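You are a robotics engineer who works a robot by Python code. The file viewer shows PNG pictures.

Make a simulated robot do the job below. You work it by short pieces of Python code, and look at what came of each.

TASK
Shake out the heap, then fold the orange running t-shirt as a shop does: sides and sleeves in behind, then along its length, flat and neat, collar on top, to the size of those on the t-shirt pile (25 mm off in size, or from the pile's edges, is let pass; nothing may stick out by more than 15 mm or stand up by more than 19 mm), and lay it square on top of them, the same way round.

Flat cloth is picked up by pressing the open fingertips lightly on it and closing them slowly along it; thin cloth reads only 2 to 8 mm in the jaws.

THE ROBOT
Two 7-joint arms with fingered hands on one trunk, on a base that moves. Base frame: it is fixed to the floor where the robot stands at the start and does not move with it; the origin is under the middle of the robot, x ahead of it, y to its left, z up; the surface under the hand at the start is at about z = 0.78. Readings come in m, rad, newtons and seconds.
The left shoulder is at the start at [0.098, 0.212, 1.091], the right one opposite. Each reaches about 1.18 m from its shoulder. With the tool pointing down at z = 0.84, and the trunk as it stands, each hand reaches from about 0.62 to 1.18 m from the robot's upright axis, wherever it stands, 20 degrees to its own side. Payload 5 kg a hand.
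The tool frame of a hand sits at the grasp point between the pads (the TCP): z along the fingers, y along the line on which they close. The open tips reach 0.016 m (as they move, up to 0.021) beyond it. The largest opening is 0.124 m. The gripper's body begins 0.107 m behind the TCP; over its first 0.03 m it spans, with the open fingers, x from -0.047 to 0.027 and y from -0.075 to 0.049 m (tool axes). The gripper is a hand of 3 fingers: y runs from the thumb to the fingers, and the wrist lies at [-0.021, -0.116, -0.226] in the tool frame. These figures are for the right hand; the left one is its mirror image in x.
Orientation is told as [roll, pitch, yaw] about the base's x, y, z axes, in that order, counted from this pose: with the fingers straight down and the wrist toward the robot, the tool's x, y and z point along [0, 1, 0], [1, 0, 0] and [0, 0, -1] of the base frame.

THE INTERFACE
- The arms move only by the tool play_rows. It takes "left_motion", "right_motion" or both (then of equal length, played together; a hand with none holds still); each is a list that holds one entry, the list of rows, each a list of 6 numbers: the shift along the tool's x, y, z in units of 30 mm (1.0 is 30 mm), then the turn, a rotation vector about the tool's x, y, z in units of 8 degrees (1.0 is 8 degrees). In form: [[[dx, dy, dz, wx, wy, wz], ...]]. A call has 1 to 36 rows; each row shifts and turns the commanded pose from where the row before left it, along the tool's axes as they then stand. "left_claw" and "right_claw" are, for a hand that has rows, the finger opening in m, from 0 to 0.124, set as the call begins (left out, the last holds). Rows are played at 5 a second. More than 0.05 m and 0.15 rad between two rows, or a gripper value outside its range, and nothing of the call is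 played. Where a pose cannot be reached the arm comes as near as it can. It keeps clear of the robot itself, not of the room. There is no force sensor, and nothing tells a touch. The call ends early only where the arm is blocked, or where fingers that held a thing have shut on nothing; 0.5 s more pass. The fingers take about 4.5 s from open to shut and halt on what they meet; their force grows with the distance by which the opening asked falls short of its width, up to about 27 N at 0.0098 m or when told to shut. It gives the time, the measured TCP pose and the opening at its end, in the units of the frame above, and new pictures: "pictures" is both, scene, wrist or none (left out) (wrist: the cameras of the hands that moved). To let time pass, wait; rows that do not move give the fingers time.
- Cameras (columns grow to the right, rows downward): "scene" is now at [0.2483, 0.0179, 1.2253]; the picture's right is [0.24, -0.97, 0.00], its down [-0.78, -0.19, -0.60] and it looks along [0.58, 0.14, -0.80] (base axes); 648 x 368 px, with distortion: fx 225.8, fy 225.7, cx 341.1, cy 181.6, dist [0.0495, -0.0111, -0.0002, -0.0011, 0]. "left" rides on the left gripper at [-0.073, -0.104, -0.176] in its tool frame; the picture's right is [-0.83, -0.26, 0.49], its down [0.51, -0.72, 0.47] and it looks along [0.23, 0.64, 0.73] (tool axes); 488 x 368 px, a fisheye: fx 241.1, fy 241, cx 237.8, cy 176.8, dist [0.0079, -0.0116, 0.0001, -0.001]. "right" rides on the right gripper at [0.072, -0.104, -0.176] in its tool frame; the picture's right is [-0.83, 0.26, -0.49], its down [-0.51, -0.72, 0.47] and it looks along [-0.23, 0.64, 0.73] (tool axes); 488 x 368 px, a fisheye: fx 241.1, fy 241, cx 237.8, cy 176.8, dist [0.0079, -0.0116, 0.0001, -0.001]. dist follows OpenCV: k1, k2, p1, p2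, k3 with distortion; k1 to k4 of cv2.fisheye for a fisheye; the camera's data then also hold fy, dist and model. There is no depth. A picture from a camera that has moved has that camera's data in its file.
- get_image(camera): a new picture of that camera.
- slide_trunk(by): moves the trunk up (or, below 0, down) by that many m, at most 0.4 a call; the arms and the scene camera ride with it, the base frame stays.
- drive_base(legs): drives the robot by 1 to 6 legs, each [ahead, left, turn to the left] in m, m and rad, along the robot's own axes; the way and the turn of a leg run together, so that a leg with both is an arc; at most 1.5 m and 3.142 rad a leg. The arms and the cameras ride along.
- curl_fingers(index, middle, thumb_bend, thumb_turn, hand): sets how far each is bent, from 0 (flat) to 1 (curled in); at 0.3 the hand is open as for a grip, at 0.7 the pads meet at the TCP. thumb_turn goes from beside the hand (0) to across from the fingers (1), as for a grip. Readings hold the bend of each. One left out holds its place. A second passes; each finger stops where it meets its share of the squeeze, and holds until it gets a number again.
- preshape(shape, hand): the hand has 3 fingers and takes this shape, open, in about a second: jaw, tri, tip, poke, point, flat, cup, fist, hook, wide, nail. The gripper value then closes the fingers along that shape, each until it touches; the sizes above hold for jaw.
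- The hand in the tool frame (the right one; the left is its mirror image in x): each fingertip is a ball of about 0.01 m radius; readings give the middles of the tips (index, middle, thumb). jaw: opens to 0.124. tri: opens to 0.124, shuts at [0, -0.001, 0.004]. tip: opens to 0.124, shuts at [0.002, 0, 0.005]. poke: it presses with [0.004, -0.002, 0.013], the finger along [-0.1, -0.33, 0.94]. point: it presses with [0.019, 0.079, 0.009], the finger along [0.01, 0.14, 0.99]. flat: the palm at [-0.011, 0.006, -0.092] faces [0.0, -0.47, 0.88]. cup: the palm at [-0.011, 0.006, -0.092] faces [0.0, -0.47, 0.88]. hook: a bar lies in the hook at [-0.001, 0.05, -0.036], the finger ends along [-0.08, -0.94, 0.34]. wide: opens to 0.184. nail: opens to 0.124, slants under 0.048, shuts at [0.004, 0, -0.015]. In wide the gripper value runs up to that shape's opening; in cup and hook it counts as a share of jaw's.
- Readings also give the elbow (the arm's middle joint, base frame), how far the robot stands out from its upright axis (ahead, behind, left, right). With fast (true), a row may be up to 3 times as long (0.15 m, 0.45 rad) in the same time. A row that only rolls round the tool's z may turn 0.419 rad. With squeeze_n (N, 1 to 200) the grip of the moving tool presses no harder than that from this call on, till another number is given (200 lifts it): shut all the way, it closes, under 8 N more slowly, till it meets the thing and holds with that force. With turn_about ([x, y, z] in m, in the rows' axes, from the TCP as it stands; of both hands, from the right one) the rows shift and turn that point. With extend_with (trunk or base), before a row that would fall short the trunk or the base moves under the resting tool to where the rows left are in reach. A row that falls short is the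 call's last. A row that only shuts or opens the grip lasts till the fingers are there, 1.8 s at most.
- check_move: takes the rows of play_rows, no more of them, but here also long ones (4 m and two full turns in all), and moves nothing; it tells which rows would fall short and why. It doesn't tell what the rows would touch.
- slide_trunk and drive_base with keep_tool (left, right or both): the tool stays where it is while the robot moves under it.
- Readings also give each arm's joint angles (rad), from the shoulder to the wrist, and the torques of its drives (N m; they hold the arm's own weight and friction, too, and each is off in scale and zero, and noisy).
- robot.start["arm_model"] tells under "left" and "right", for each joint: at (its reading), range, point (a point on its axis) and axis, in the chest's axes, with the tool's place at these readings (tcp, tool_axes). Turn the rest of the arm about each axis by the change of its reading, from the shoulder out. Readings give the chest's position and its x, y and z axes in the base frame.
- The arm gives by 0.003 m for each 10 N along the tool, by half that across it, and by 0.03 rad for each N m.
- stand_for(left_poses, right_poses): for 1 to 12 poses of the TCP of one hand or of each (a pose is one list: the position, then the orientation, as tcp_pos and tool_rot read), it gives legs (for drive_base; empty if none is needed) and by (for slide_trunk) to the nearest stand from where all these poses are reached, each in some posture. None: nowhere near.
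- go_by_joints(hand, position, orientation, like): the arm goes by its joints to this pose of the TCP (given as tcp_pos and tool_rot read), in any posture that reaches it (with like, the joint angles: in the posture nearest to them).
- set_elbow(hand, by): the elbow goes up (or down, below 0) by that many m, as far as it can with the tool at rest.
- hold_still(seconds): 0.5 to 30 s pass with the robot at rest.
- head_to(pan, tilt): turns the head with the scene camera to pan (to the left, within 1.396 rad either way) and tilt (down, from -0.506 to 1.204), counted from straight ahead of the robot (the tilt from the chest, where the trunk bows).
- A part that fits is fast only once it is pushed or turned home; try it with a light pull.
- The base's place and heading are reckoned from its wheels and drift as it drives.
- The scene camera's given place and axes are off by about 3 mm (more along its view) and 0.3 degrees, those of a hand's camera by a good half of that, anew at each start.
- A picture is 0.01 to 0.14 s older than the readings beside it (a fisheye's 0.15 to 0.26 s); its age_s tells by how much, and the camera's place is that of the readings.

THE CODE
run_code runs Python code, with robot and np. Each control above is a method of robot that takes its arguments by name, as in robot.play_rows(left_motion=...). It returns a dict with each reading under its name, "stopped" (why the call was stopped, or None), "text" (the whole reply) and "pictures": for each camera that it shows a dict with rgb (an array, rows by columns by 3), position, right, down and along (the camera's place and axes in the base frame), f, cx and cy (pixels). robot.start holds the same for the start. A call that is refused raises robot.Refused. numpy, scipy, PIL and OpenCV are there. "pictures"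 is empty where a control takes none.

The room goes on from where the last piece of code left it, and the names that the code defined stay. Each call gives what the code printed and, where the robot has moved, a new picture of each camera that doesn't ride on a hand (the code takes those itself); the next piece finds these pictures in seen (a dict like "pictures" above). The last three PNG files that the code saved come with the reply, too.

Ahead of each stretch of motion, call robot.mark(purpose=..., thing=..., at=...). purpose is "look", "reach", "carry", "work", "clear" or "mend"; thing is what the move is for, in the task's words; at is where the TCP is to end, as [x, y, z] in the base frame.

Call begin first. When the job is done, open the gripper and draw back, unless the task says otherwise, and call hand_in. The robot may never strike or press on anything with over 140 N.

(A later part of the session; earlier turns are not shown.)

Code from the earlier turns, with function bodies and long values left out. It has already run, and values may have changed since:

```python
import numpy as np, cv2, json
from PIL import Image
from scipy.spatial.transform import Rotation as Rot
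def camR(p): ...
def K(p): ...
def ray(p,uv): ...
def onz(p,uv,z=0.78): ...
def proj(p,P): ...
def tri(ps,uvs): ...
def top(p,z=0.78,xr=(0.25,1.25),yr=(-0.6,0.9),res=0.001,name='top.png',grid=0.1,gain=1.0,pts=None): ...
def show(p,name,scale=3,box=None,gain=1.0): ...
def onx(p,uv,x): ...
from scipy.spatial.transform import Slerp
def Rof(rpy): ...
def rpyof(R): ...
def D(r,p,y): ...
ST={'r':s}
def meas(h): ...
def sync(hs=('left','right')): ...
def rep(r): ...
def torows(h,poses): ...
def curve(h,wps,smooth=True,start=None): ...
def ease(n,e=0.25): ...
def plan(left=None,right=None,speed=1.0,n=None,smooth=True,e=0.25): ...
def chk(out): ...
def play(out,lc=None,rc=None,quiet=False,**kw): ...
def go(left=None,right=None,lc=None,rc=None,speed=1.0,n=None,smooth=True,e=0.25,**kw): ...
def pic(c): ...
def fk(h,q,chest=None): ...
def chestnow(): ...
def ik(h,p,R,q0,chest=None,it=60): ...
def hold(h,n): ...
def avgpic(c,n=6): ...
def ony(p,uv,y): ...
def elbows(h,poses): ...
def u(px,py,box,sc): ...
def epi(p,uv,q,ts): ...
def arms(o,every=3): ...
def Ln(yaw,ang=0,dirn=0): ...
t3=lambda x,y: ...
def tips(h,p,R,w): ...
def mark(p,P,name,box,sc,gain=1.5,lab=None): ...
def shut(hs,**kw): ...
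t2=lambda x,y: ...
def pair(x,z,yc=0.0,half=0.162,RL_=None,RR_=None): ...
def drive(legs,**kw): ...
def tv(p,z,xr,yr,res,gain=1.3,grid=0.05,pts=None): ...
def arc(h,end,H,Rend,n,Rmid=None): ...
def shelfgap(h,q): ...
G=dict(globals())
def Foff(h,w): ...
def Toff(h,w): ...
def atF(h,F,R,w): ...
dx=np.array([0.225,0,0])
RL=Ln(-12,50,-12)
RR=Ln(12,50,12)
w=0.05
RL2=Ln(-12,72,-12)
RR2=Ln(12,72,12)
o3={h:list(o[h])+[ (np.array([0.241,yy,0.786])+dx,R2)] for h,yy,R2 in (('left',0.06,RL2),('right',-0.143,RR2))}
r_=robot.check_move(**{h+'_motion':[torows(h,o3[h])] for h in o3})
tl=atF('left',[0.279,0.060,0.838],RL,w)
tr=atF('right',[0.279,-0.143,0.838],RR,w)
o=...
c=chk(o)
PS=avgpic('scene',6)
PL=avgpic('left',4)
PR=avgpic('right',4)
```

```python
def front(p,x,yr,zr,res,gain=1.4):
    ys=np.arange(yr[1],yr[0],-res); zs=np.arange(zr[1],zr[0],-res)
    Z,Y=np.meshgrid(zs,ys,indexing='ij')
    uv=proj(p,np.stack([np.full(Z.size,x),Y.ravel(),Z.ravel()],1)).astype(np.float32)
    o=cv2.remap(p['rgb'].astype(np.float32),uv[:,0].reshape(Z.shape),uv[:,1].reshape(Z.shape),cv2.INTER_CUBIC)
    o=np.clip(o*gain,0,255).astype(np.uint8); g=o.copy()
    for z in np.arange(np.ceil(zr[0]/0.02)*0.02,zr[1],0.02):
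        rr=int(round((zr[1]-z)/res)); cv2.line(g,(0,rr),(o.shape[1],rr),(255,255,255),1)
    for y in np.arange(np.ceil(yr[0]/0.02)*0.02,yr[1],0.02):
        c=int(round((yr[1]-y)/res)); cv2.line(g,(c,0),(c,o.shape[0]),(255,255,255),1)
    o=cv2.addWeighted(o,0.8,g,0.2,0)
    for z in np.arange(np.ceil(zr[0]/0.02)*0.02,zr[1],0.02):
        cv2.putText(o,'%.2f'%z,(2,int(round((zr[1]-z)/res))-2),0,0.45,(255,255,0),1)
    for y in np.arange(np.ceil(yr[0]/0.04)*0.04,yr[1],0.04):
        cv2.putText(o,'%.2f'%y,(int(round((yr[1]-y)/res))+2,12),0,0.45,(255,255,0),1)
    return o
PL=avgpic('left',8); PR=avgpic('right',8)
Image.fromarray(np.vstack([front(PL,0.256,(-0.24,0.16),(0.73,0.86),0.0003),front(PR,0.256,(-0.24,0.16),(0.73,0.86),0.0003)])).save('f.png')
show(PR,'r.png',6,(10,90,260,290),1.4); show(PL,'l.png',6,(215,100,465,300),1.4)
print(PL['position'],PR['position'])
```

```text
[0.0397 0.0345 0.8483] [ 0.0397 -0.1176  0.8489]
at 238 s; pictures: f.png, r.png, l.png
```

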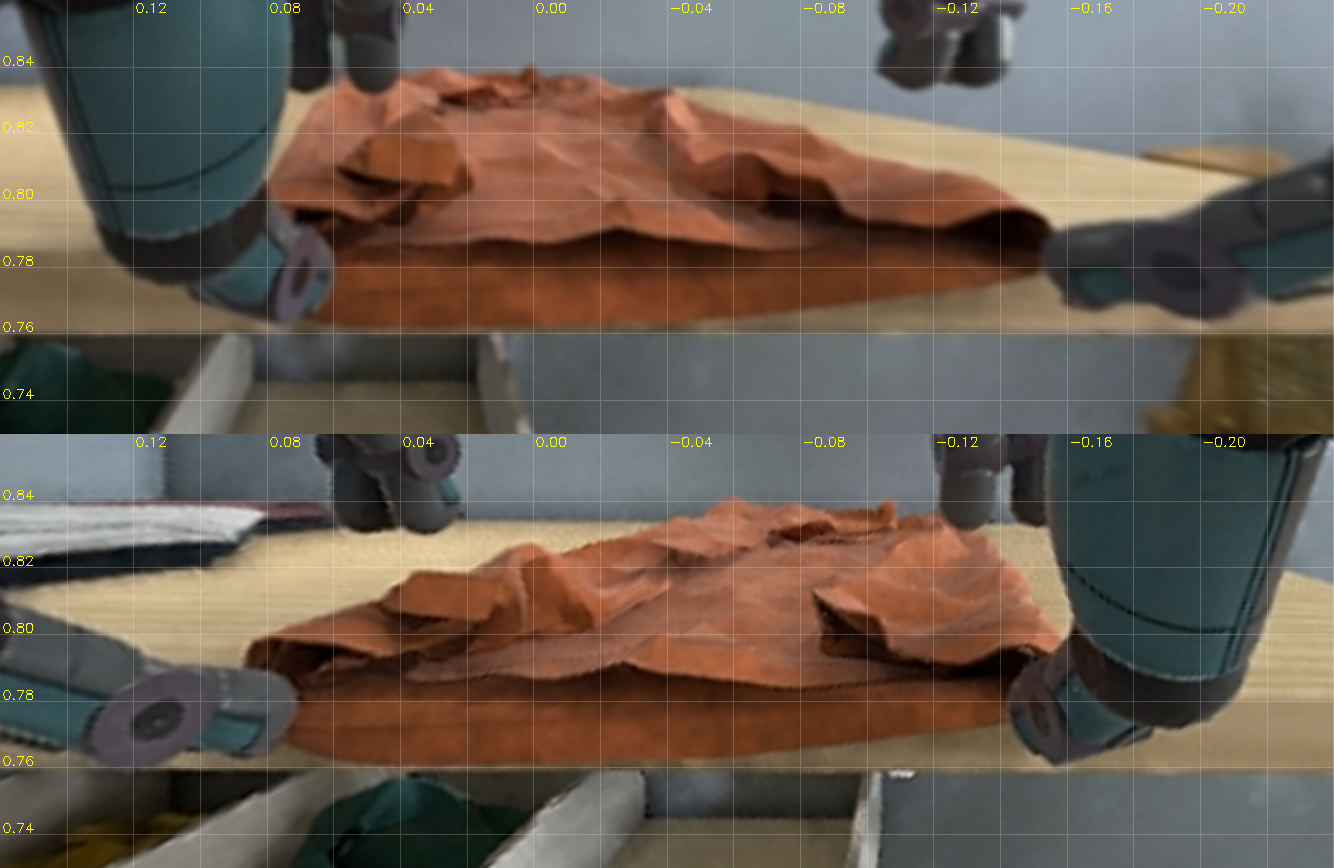

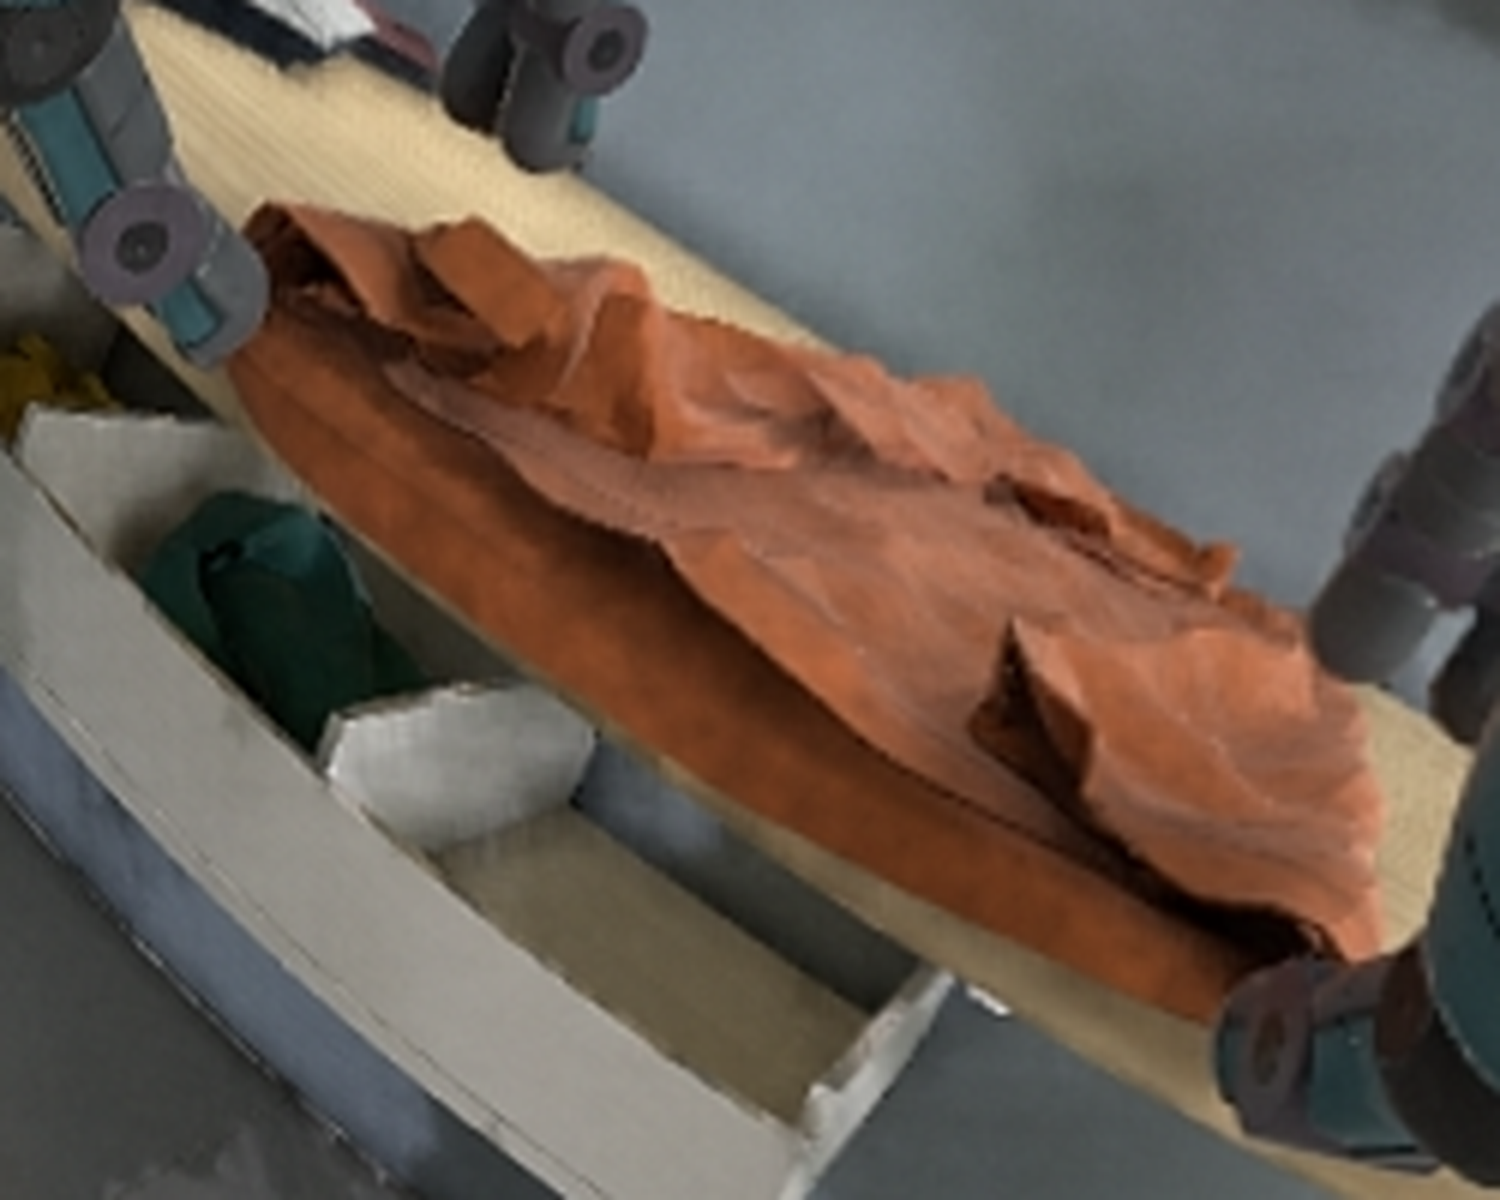

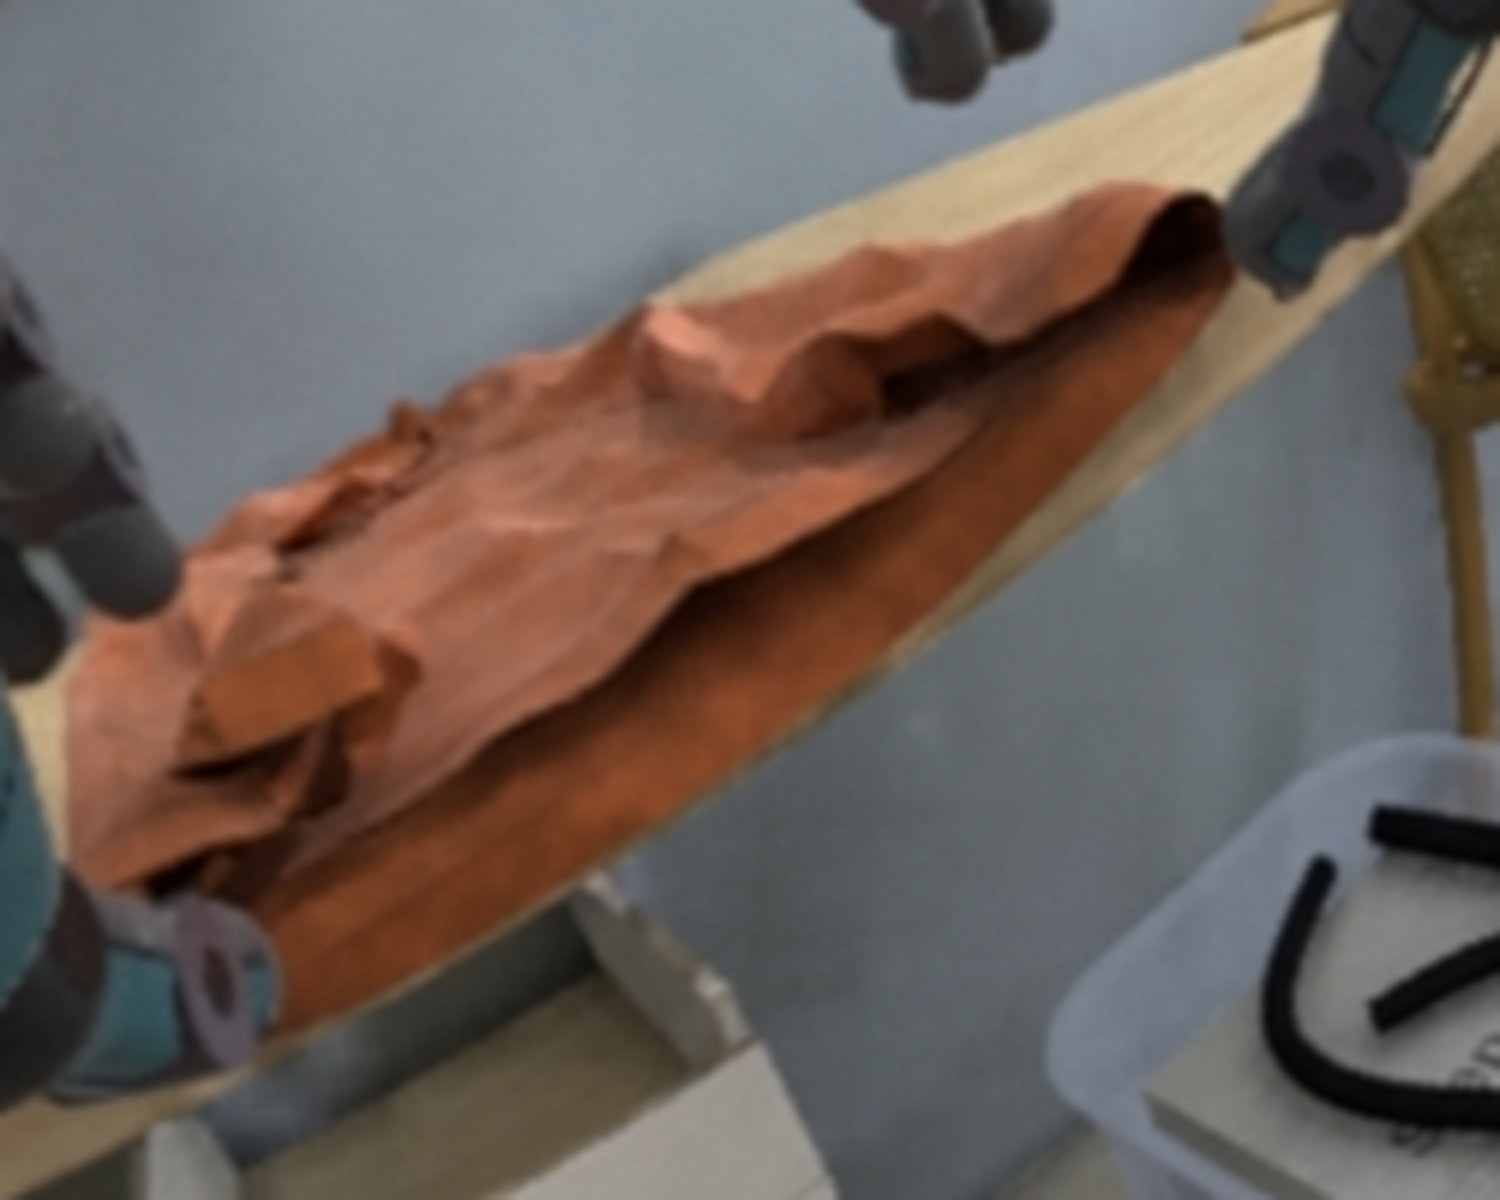

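```python
robot.mark(purpose='reach',thing='orange running t-shirt: hem corners',at=[0.261,0.068,0.771])
w=0.048
a=atF('left',[0.288,0.066,0.794],RL,w); b=atF('right',[0.288,-0.142,0.792],RR,w)
a1=atF('left',[0.288,0.066,0.808],RL,w); b1=atF('right',[0.288,-0.142,0.806],RR,w)
r=go(left=[a1,a],right=[b1,b],n=6)
def tipsb(h):
    r=ST['r']; p_,R_=meas(h); return (p_+np.array(r[h+'_fingertips'])@R_.T).round(4).tolist()
for h in ('left','right'): print(h,tipsb(h),ST['r'][h+'_fingertips'])
PL=avgpic('left',4); PR=avgpic('right',4)
show(PR,'r.png',5,(0,60,290,300),1.4); show(PL,'l.png',5,(195,60,485,300),1.4)
```

```text
t 239.5 stopped: None
  left [0.261  0.0684 0.7728] [ -0.2 -50.1 -12. ] w 0.0493 elb [-0.38  0.31  0.85] q [-0.    0.32 -0.3   2.07 -1.05 -0.21  1.22] cmd-err [-0.8  0.4  2. ]
  right [ 0.2607 -0.1439  0.7704] [ -0.2 -50.1  12.3] w 0.0477 elb [-0.4  -0.36  0.85] q [-0.02  0.24 -0.25  2.07 -0.86 -0.14  0.97] cmd-err [-1.1  0.1  1.6]
  base [-0.296, -0.0418, -0.002] out [0.6, 0.26, 0.43, 0.4] trunk [-0.479, 0.085] chest [-0.2581, -0.0402, 1.2969]
left [[0.2857, 0.0542, 0.7976], [0.2897, 0.0782, 0.7956], [0.2412, 0.072, 0.743]] [[-0.0087, 0.0364, 0.0049], [0.0156, 0.0342, 0.0053], [-0.0006, -0.0358, 0.0037]]
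right [[0.2848, -0.1301, 0.7937], [0.2899, -0.154, 0.7939], [0.2412, -0.1484, 0.7409]] [[0.0084, 0.0349, 0.0053], [-0.0161, 0.0349, 0.0052], [-0.0002, -0.0355, 0.0036]]
at 240 s; pictures: scene, r.png, l.png
```

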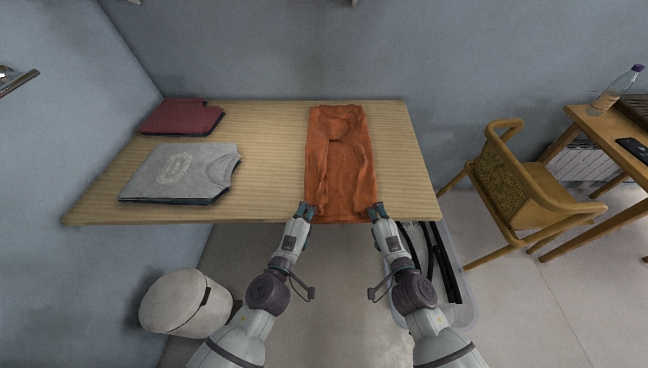

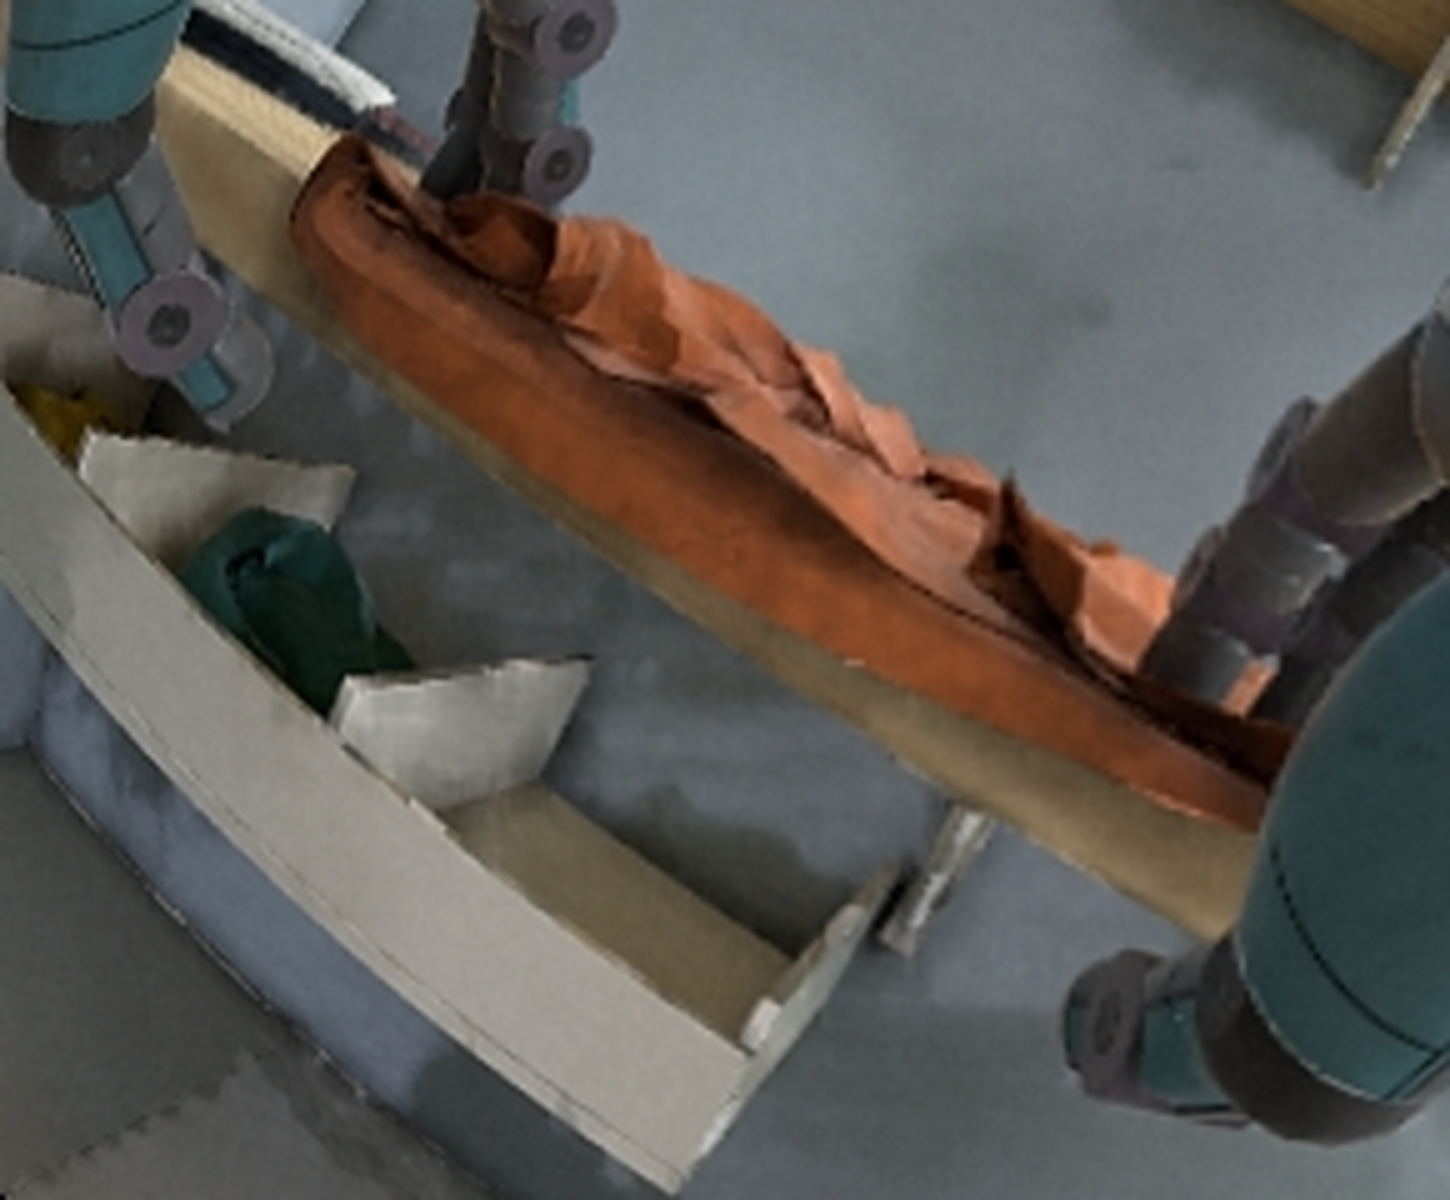

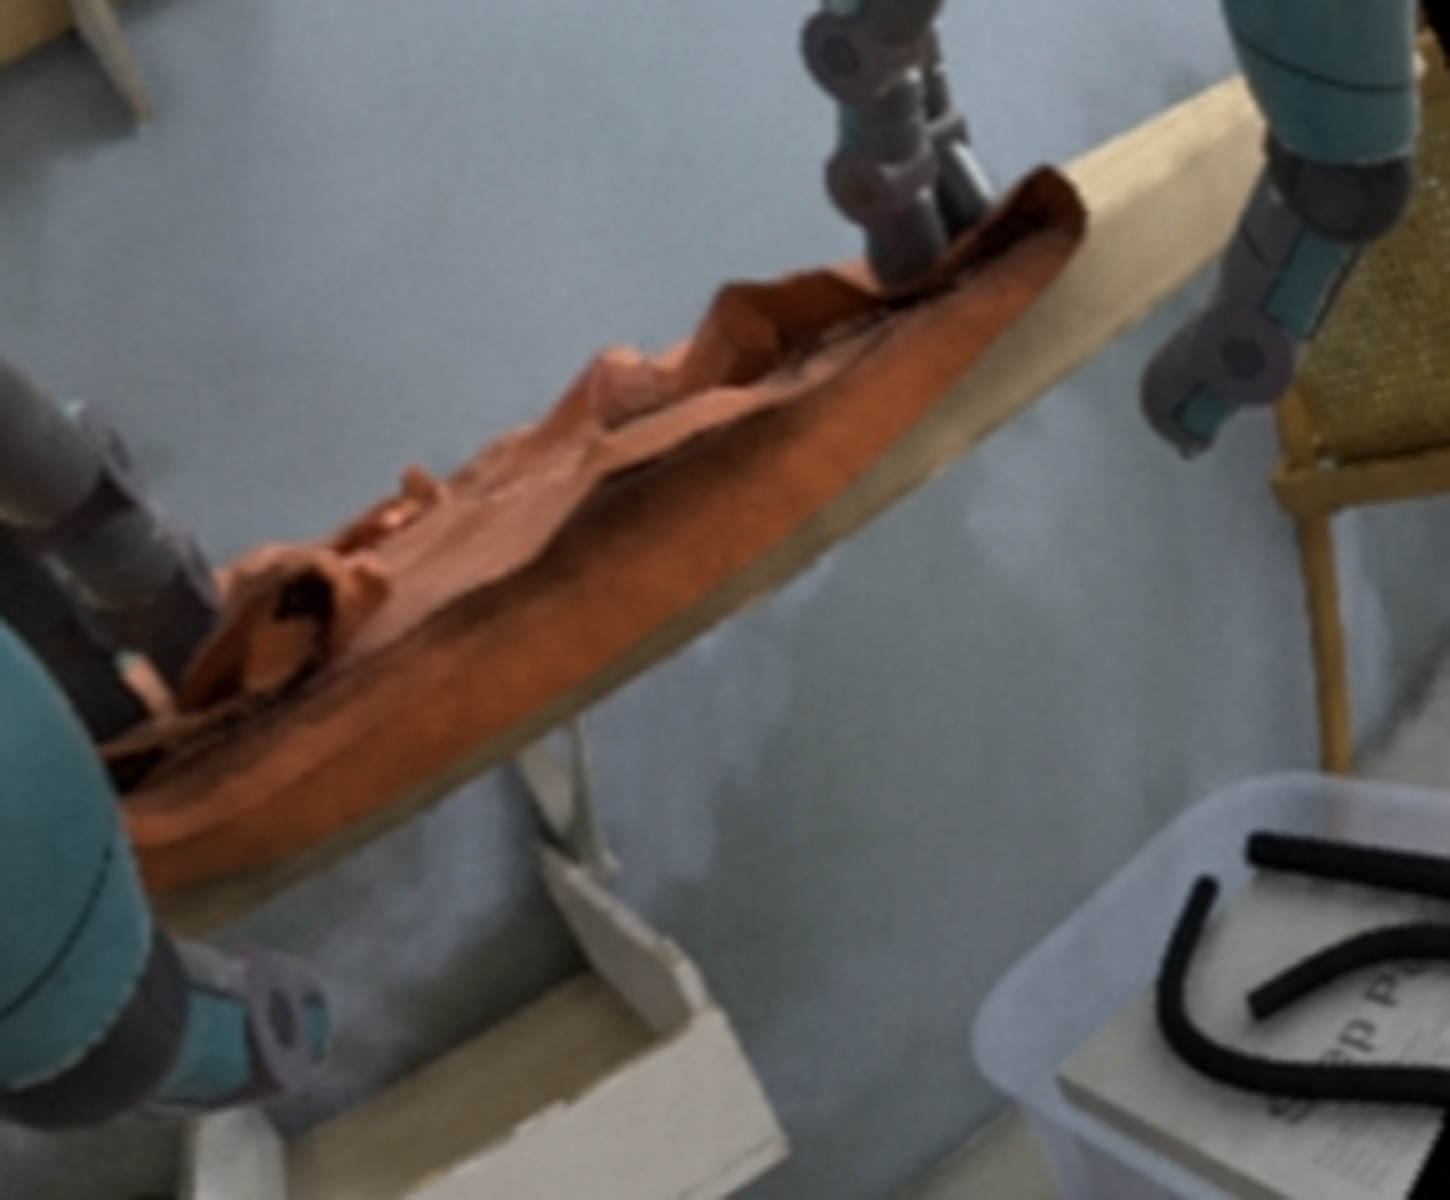

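```python
robot.mark(purpose='work',thing='orange running t-shirt: draw the hem over the table edge',at=[0.242,0.068,0.764])
RL2=Ln(-12,62,-12); RR2=Ln(12,62,12)
def Fpath(h,F0,F1,R0,R1,w,n):
    t=ease(n,0.25); Rs=Slerp([0,1],Rot.from_matrix([R0,R1]))(t).as_matrix()
    return [atF(h,np.array(F0)+(np.array(F1)-np.array(F0))*ti,Ri,w) for ti,Ri in zip(t,Rs)]
o={'left':Fpath('left',[0.287,0.066,0.7925],[0.263,0.067,0.7925],RL,RL2,0.049,7),'right':Fpath('right',[0.287,-0.142,0.7905],[0.263,-0.143,0.7905],RR,RR2,0.048,7)}
r=play(o)
for h in ('left','right'): print(h,tipsb(h))
PL=avgpic('left',4); PR=avgpic('right',4)
show(PR,'r.png',5,(0,40,290,280),1.4); show(PL,'l.png',5,(195,40,485,280),1.4)
PS=avgpic('scene',4); top(PS,z=0.785,xr=(0.15,0.97),yr=(-0.3,0.25),res=0.001,gain=1.3,grid=0.05)
```

```text
t 243.7 stopped: None
  left [0.2409 0.0677 0.7664] [ -0.3 -62.6 -11.5] w 0.049 elb [-0.35  0.39  0.88] q [ 0.05  0.52 -0.53  1.96 -1.98 -0.56  2.22] cmd-err [-1.  -0.2  2.5]
  right [ 0.2409 -0.1437  0.7641] [  0.5 -61.9  11.3] w 0.0477 elb [-0.42 -0.35  0.85] q [-0.07  0.22 -0.25  1.96  0.47  0.29 -0.38] cmd-err [-1.2  0.2  1.7]
  base [-0.2961, -0.0418, -0.002] out [0.57, 0.26, 0.52, 0.39] trunk [-0.479, 0.085] chest [-0.2581, -0.0402, 1.2964]
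left [[0.2582, 0.056, 0.7922], [0.2631, 0.0795, 0.7946], [0.2279, 0.0697, 0.7329]]
right [[0.259, -0.1317, 0.7915], [0.2642, -0.1551, 0.7916], [0.2276, -0.1465, 0.7311]]
at 245 s; pictures: scene, r.png, l.png, top.png
```

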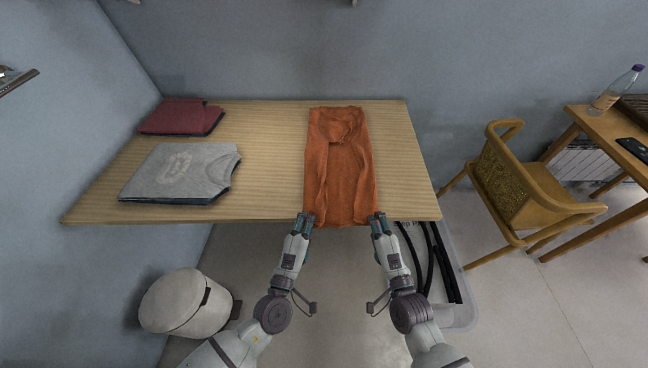

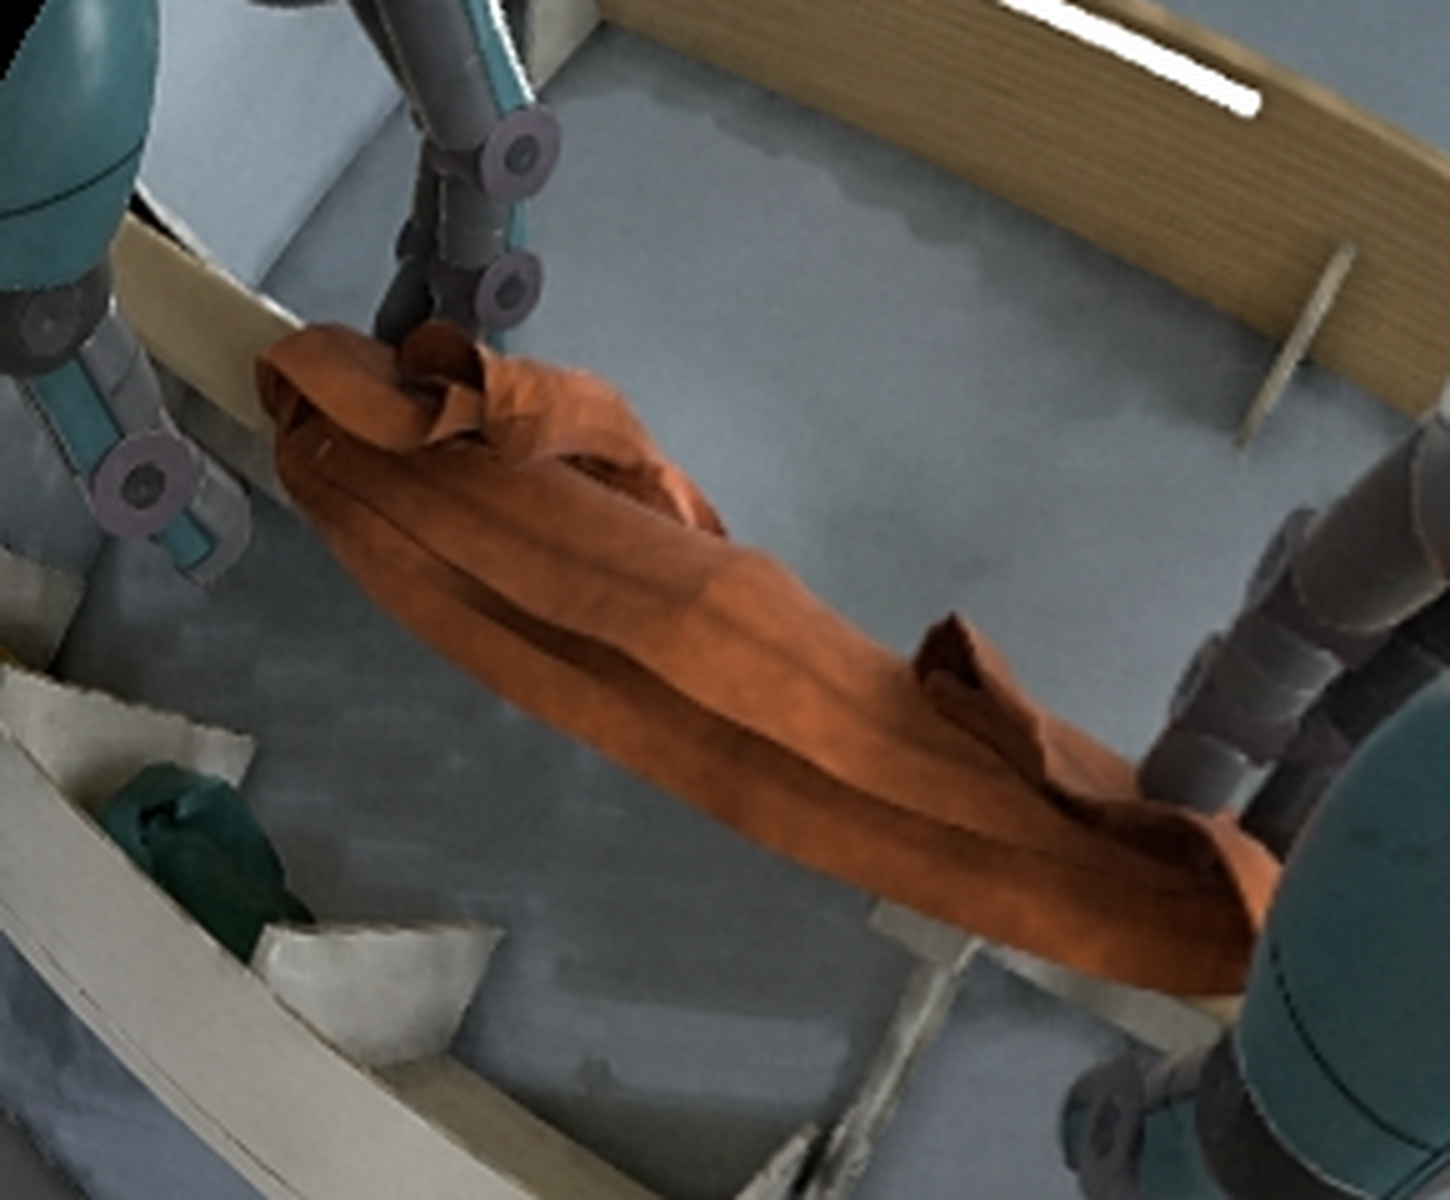

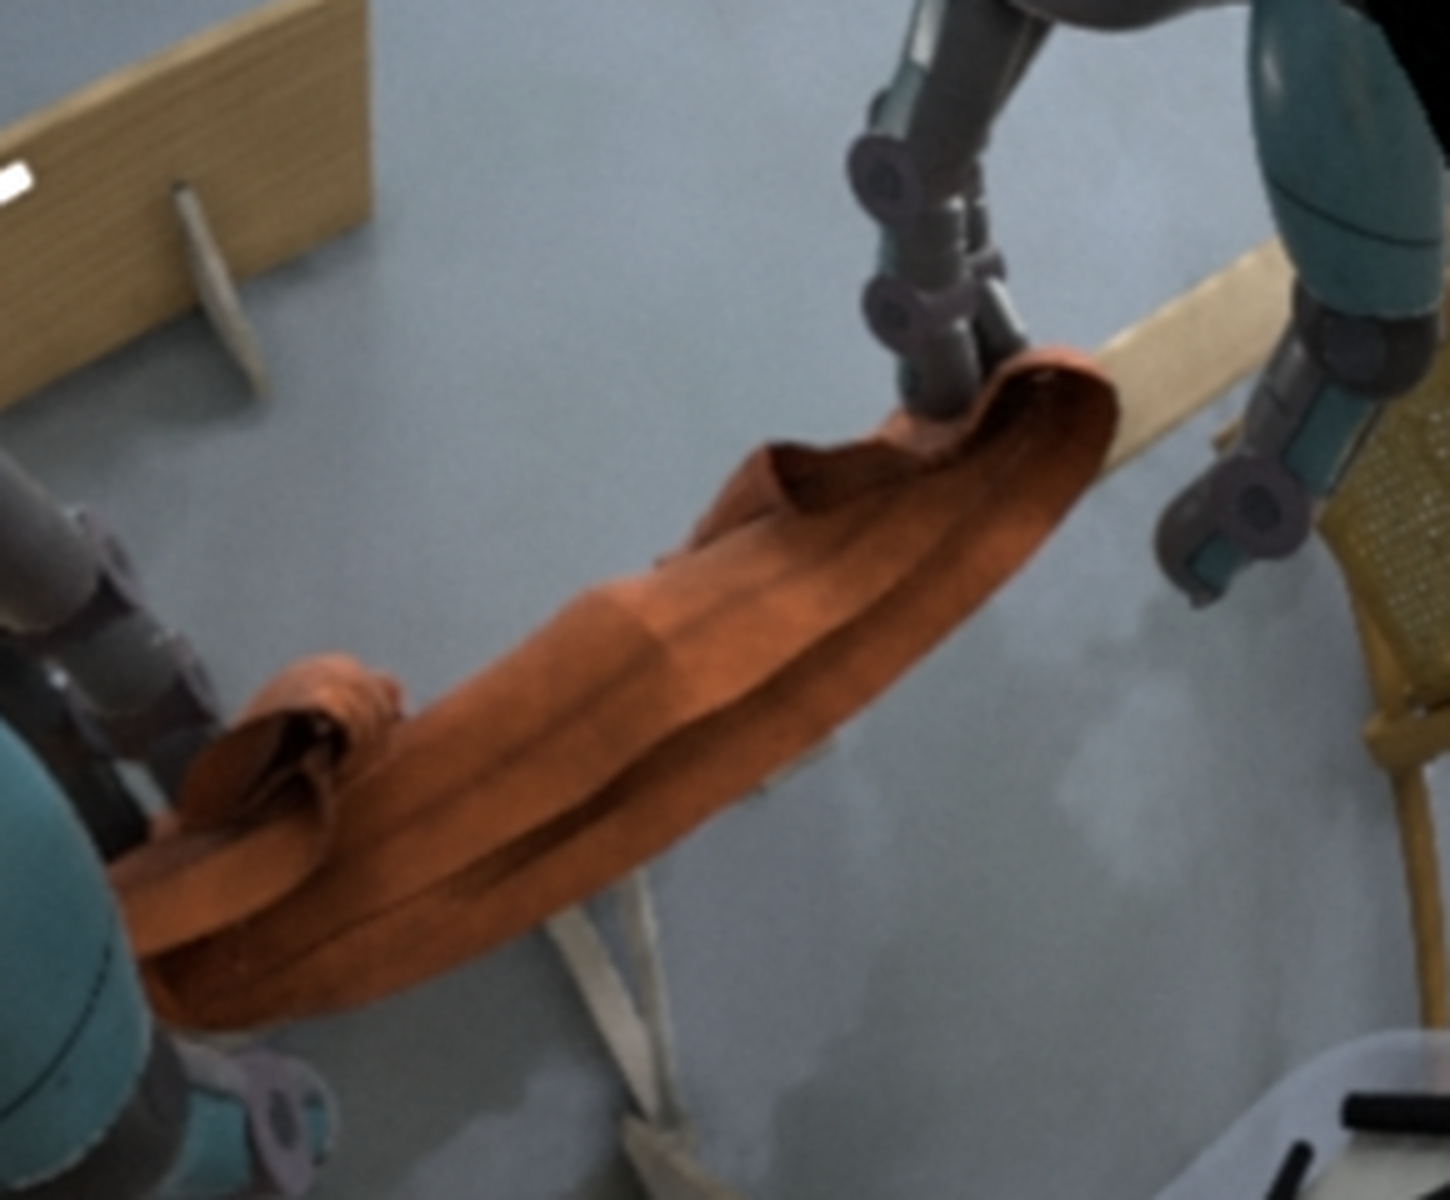

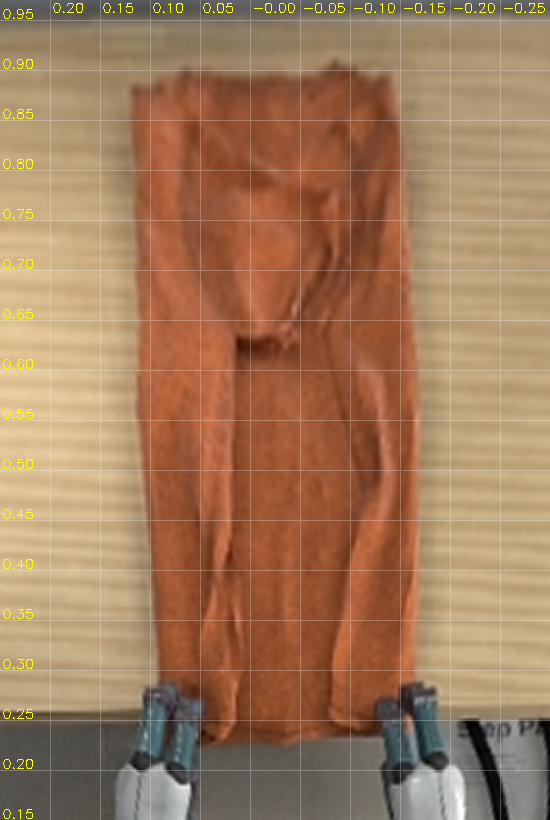

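```python
PL=avgpic('left',8); PR=avgpic('right',8)
Image.fromarray(np.vstack([front(PL,0.244,(-0.24,0.16),(0.72,0.84),0.0003),front(PR,0.244,(-0.24,0.16),(0.72,0.84),0.0003)])).save('f.png')
print(PL['position'],PR['position'])
def ul(x,y): return (195+x/5,40+y/5)
def ur(x,y): return (x/5,40+y/5)
for nm,a,b in [('left flap fold',(325,790),(428,442)),('left flap top loop',(315,710),(478,342)),('back hem crease',(668,730),(648,668)),('right flap tip',(770,447),(953,615)),('right flap low',(800,513),(915,665))]:
    print(nm,tri([PL,PR],[ul(*a),ur(*b)]))
PS=avgpic('scene',6); show(PS,'s.png',10,(285,195,405,255),1.3)
```

```text
[0.026  0.0388 0.7548] [ 0.0262 -0.1156  0.7553]
left flap fold (array([0.2413, 0.0375, 0.776 ]), [0.003324004463639338, 0.003324004463639498])
left flap top loop (array([0.2303, 0.0326, 0.7924]), [0.001311909024188192, 0.0013119090241885693])
back hem crease (array([ 0.2575, -0.027 ,  0.7584]), [0.0002979406892484326, 0.00029794068924816767])
right flap tip (array([ 0.2528, -0.0768,  0.7967]), [0.0002847137834275759, 0.0002847137834276214])
right flap low (array([ 0.2542, -0.075 ,  0.7834]), [0.0011243518264658775, 0.0011243518264658667])
at 245 s; pictures: f.png, s.png
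```

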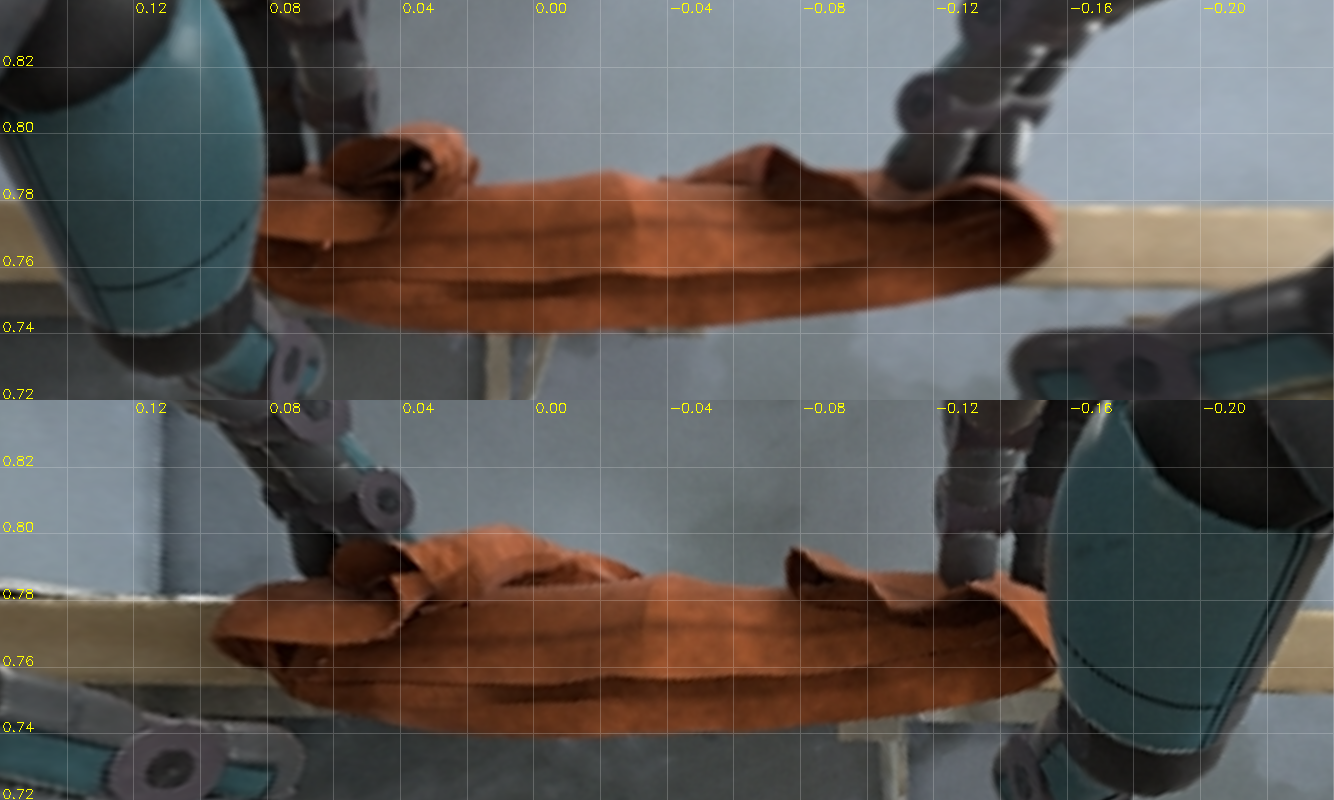

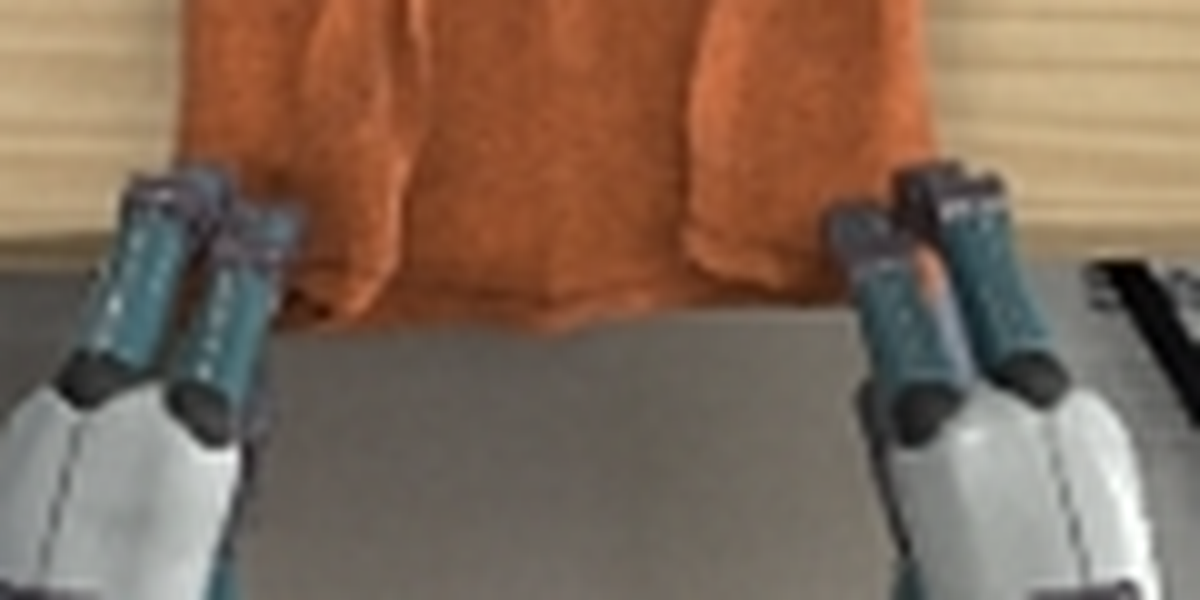

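```python
def atT(h,T,R,w): return (np.array(T,float)-R@Toff(h,w),R)
robot.mark(purpose='reach',thing='orange running t-shirt: hem corners',at=[0.250,0.073,0.789])
r=play(hold(['left','right'],2),lc=0.07,rc=0.07,quiet=True); print(r['left_grip_width'],r['right_grip_width'])
w=0.07
yl,yr=0.075,-0.146
o=plan(left=[atT('left',[0.240,yl,0.726],RL2,w),atT('left',[0.253,yl,0.730],RL2,w),atT('left',[0.251,yl,0.748],RL2,w),atT('left',[0.2495,yl,0.769],RL2,w)],
       right=[atT('right',[0.240,yr,0.727],RR2,w),atT('right',[0.253,yr,0.731],RR2,w),atT('right',[0.251,yr,0.748],RR2,w),atT('right',[0.2495,yr,0.769],RR2,w)],n=10,e=0.15)
print(np.round([p_+R_@Toff('left',w) for p_,R_ in o['left']],3))
r=play(o)
for h in ('left','right'): print(h,tipsb(h))
PL=avgpic('left',4); PR=avgpic('right',4)
show(PR,'r.png',5,(0,60,290,320),1.4); show(PL,'l.png',5,(195,60,485,320),1.4)
```

```text
0.0707 0.0712
[[0.228 0.073 0.723]
 [0.235 0.075 0.725]
 [0.243 0.075 0.727]
 [0.252 0.075 0.729]
 [0.253 0.075 0.733]
 [0.252 0.075 0.741]
 [0.251 0.075 0.75 ]
 [0.25  0.075 0.757]
 [0.25  0.075 0.765]
 [0.25  0.075 0.769]]
t 248.1 stopped: None
  left [0.2672 0.0716 0.8118] [ -0.2 -62.2 -11.7] w 0.0707 elb [-0.35  0.37  0.87] q [ 0.05  0.47 -0.43  2.04 -1.84 -0.42  2.07] cmd-err [-0.2  0.4  0.4]
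  right [ 0.2666 -0.1421  0.8113] [  0.6 -61.8  11.5] w 0.0714 elb [-0.4  -0.33  0.84] q [-0.04  0.18 -0.21  2.05  0.46  0.15 -0.39] cmd-err [-0.8  0.1 -0.1]
  base [-0.296, -0.0418, -0.002] out [0.6, 0.26, 0.5, 0.36] trunk [-0.479, 0.085] chest [-0.257, -0.0402, 1.2961]
left [[0.2904, 0.0584, 0.8489], [0.2948, 0.0811, 0.8492], [0.2497, 0.0745, 0.7691]]
right [[0.29, -0.1275, 0.8486], [0.2954, -0.1529, 0.8484], [0.2488, -0.1458, 0.7686]]
at 248 s; pictures: scene, r.png, l.png
```

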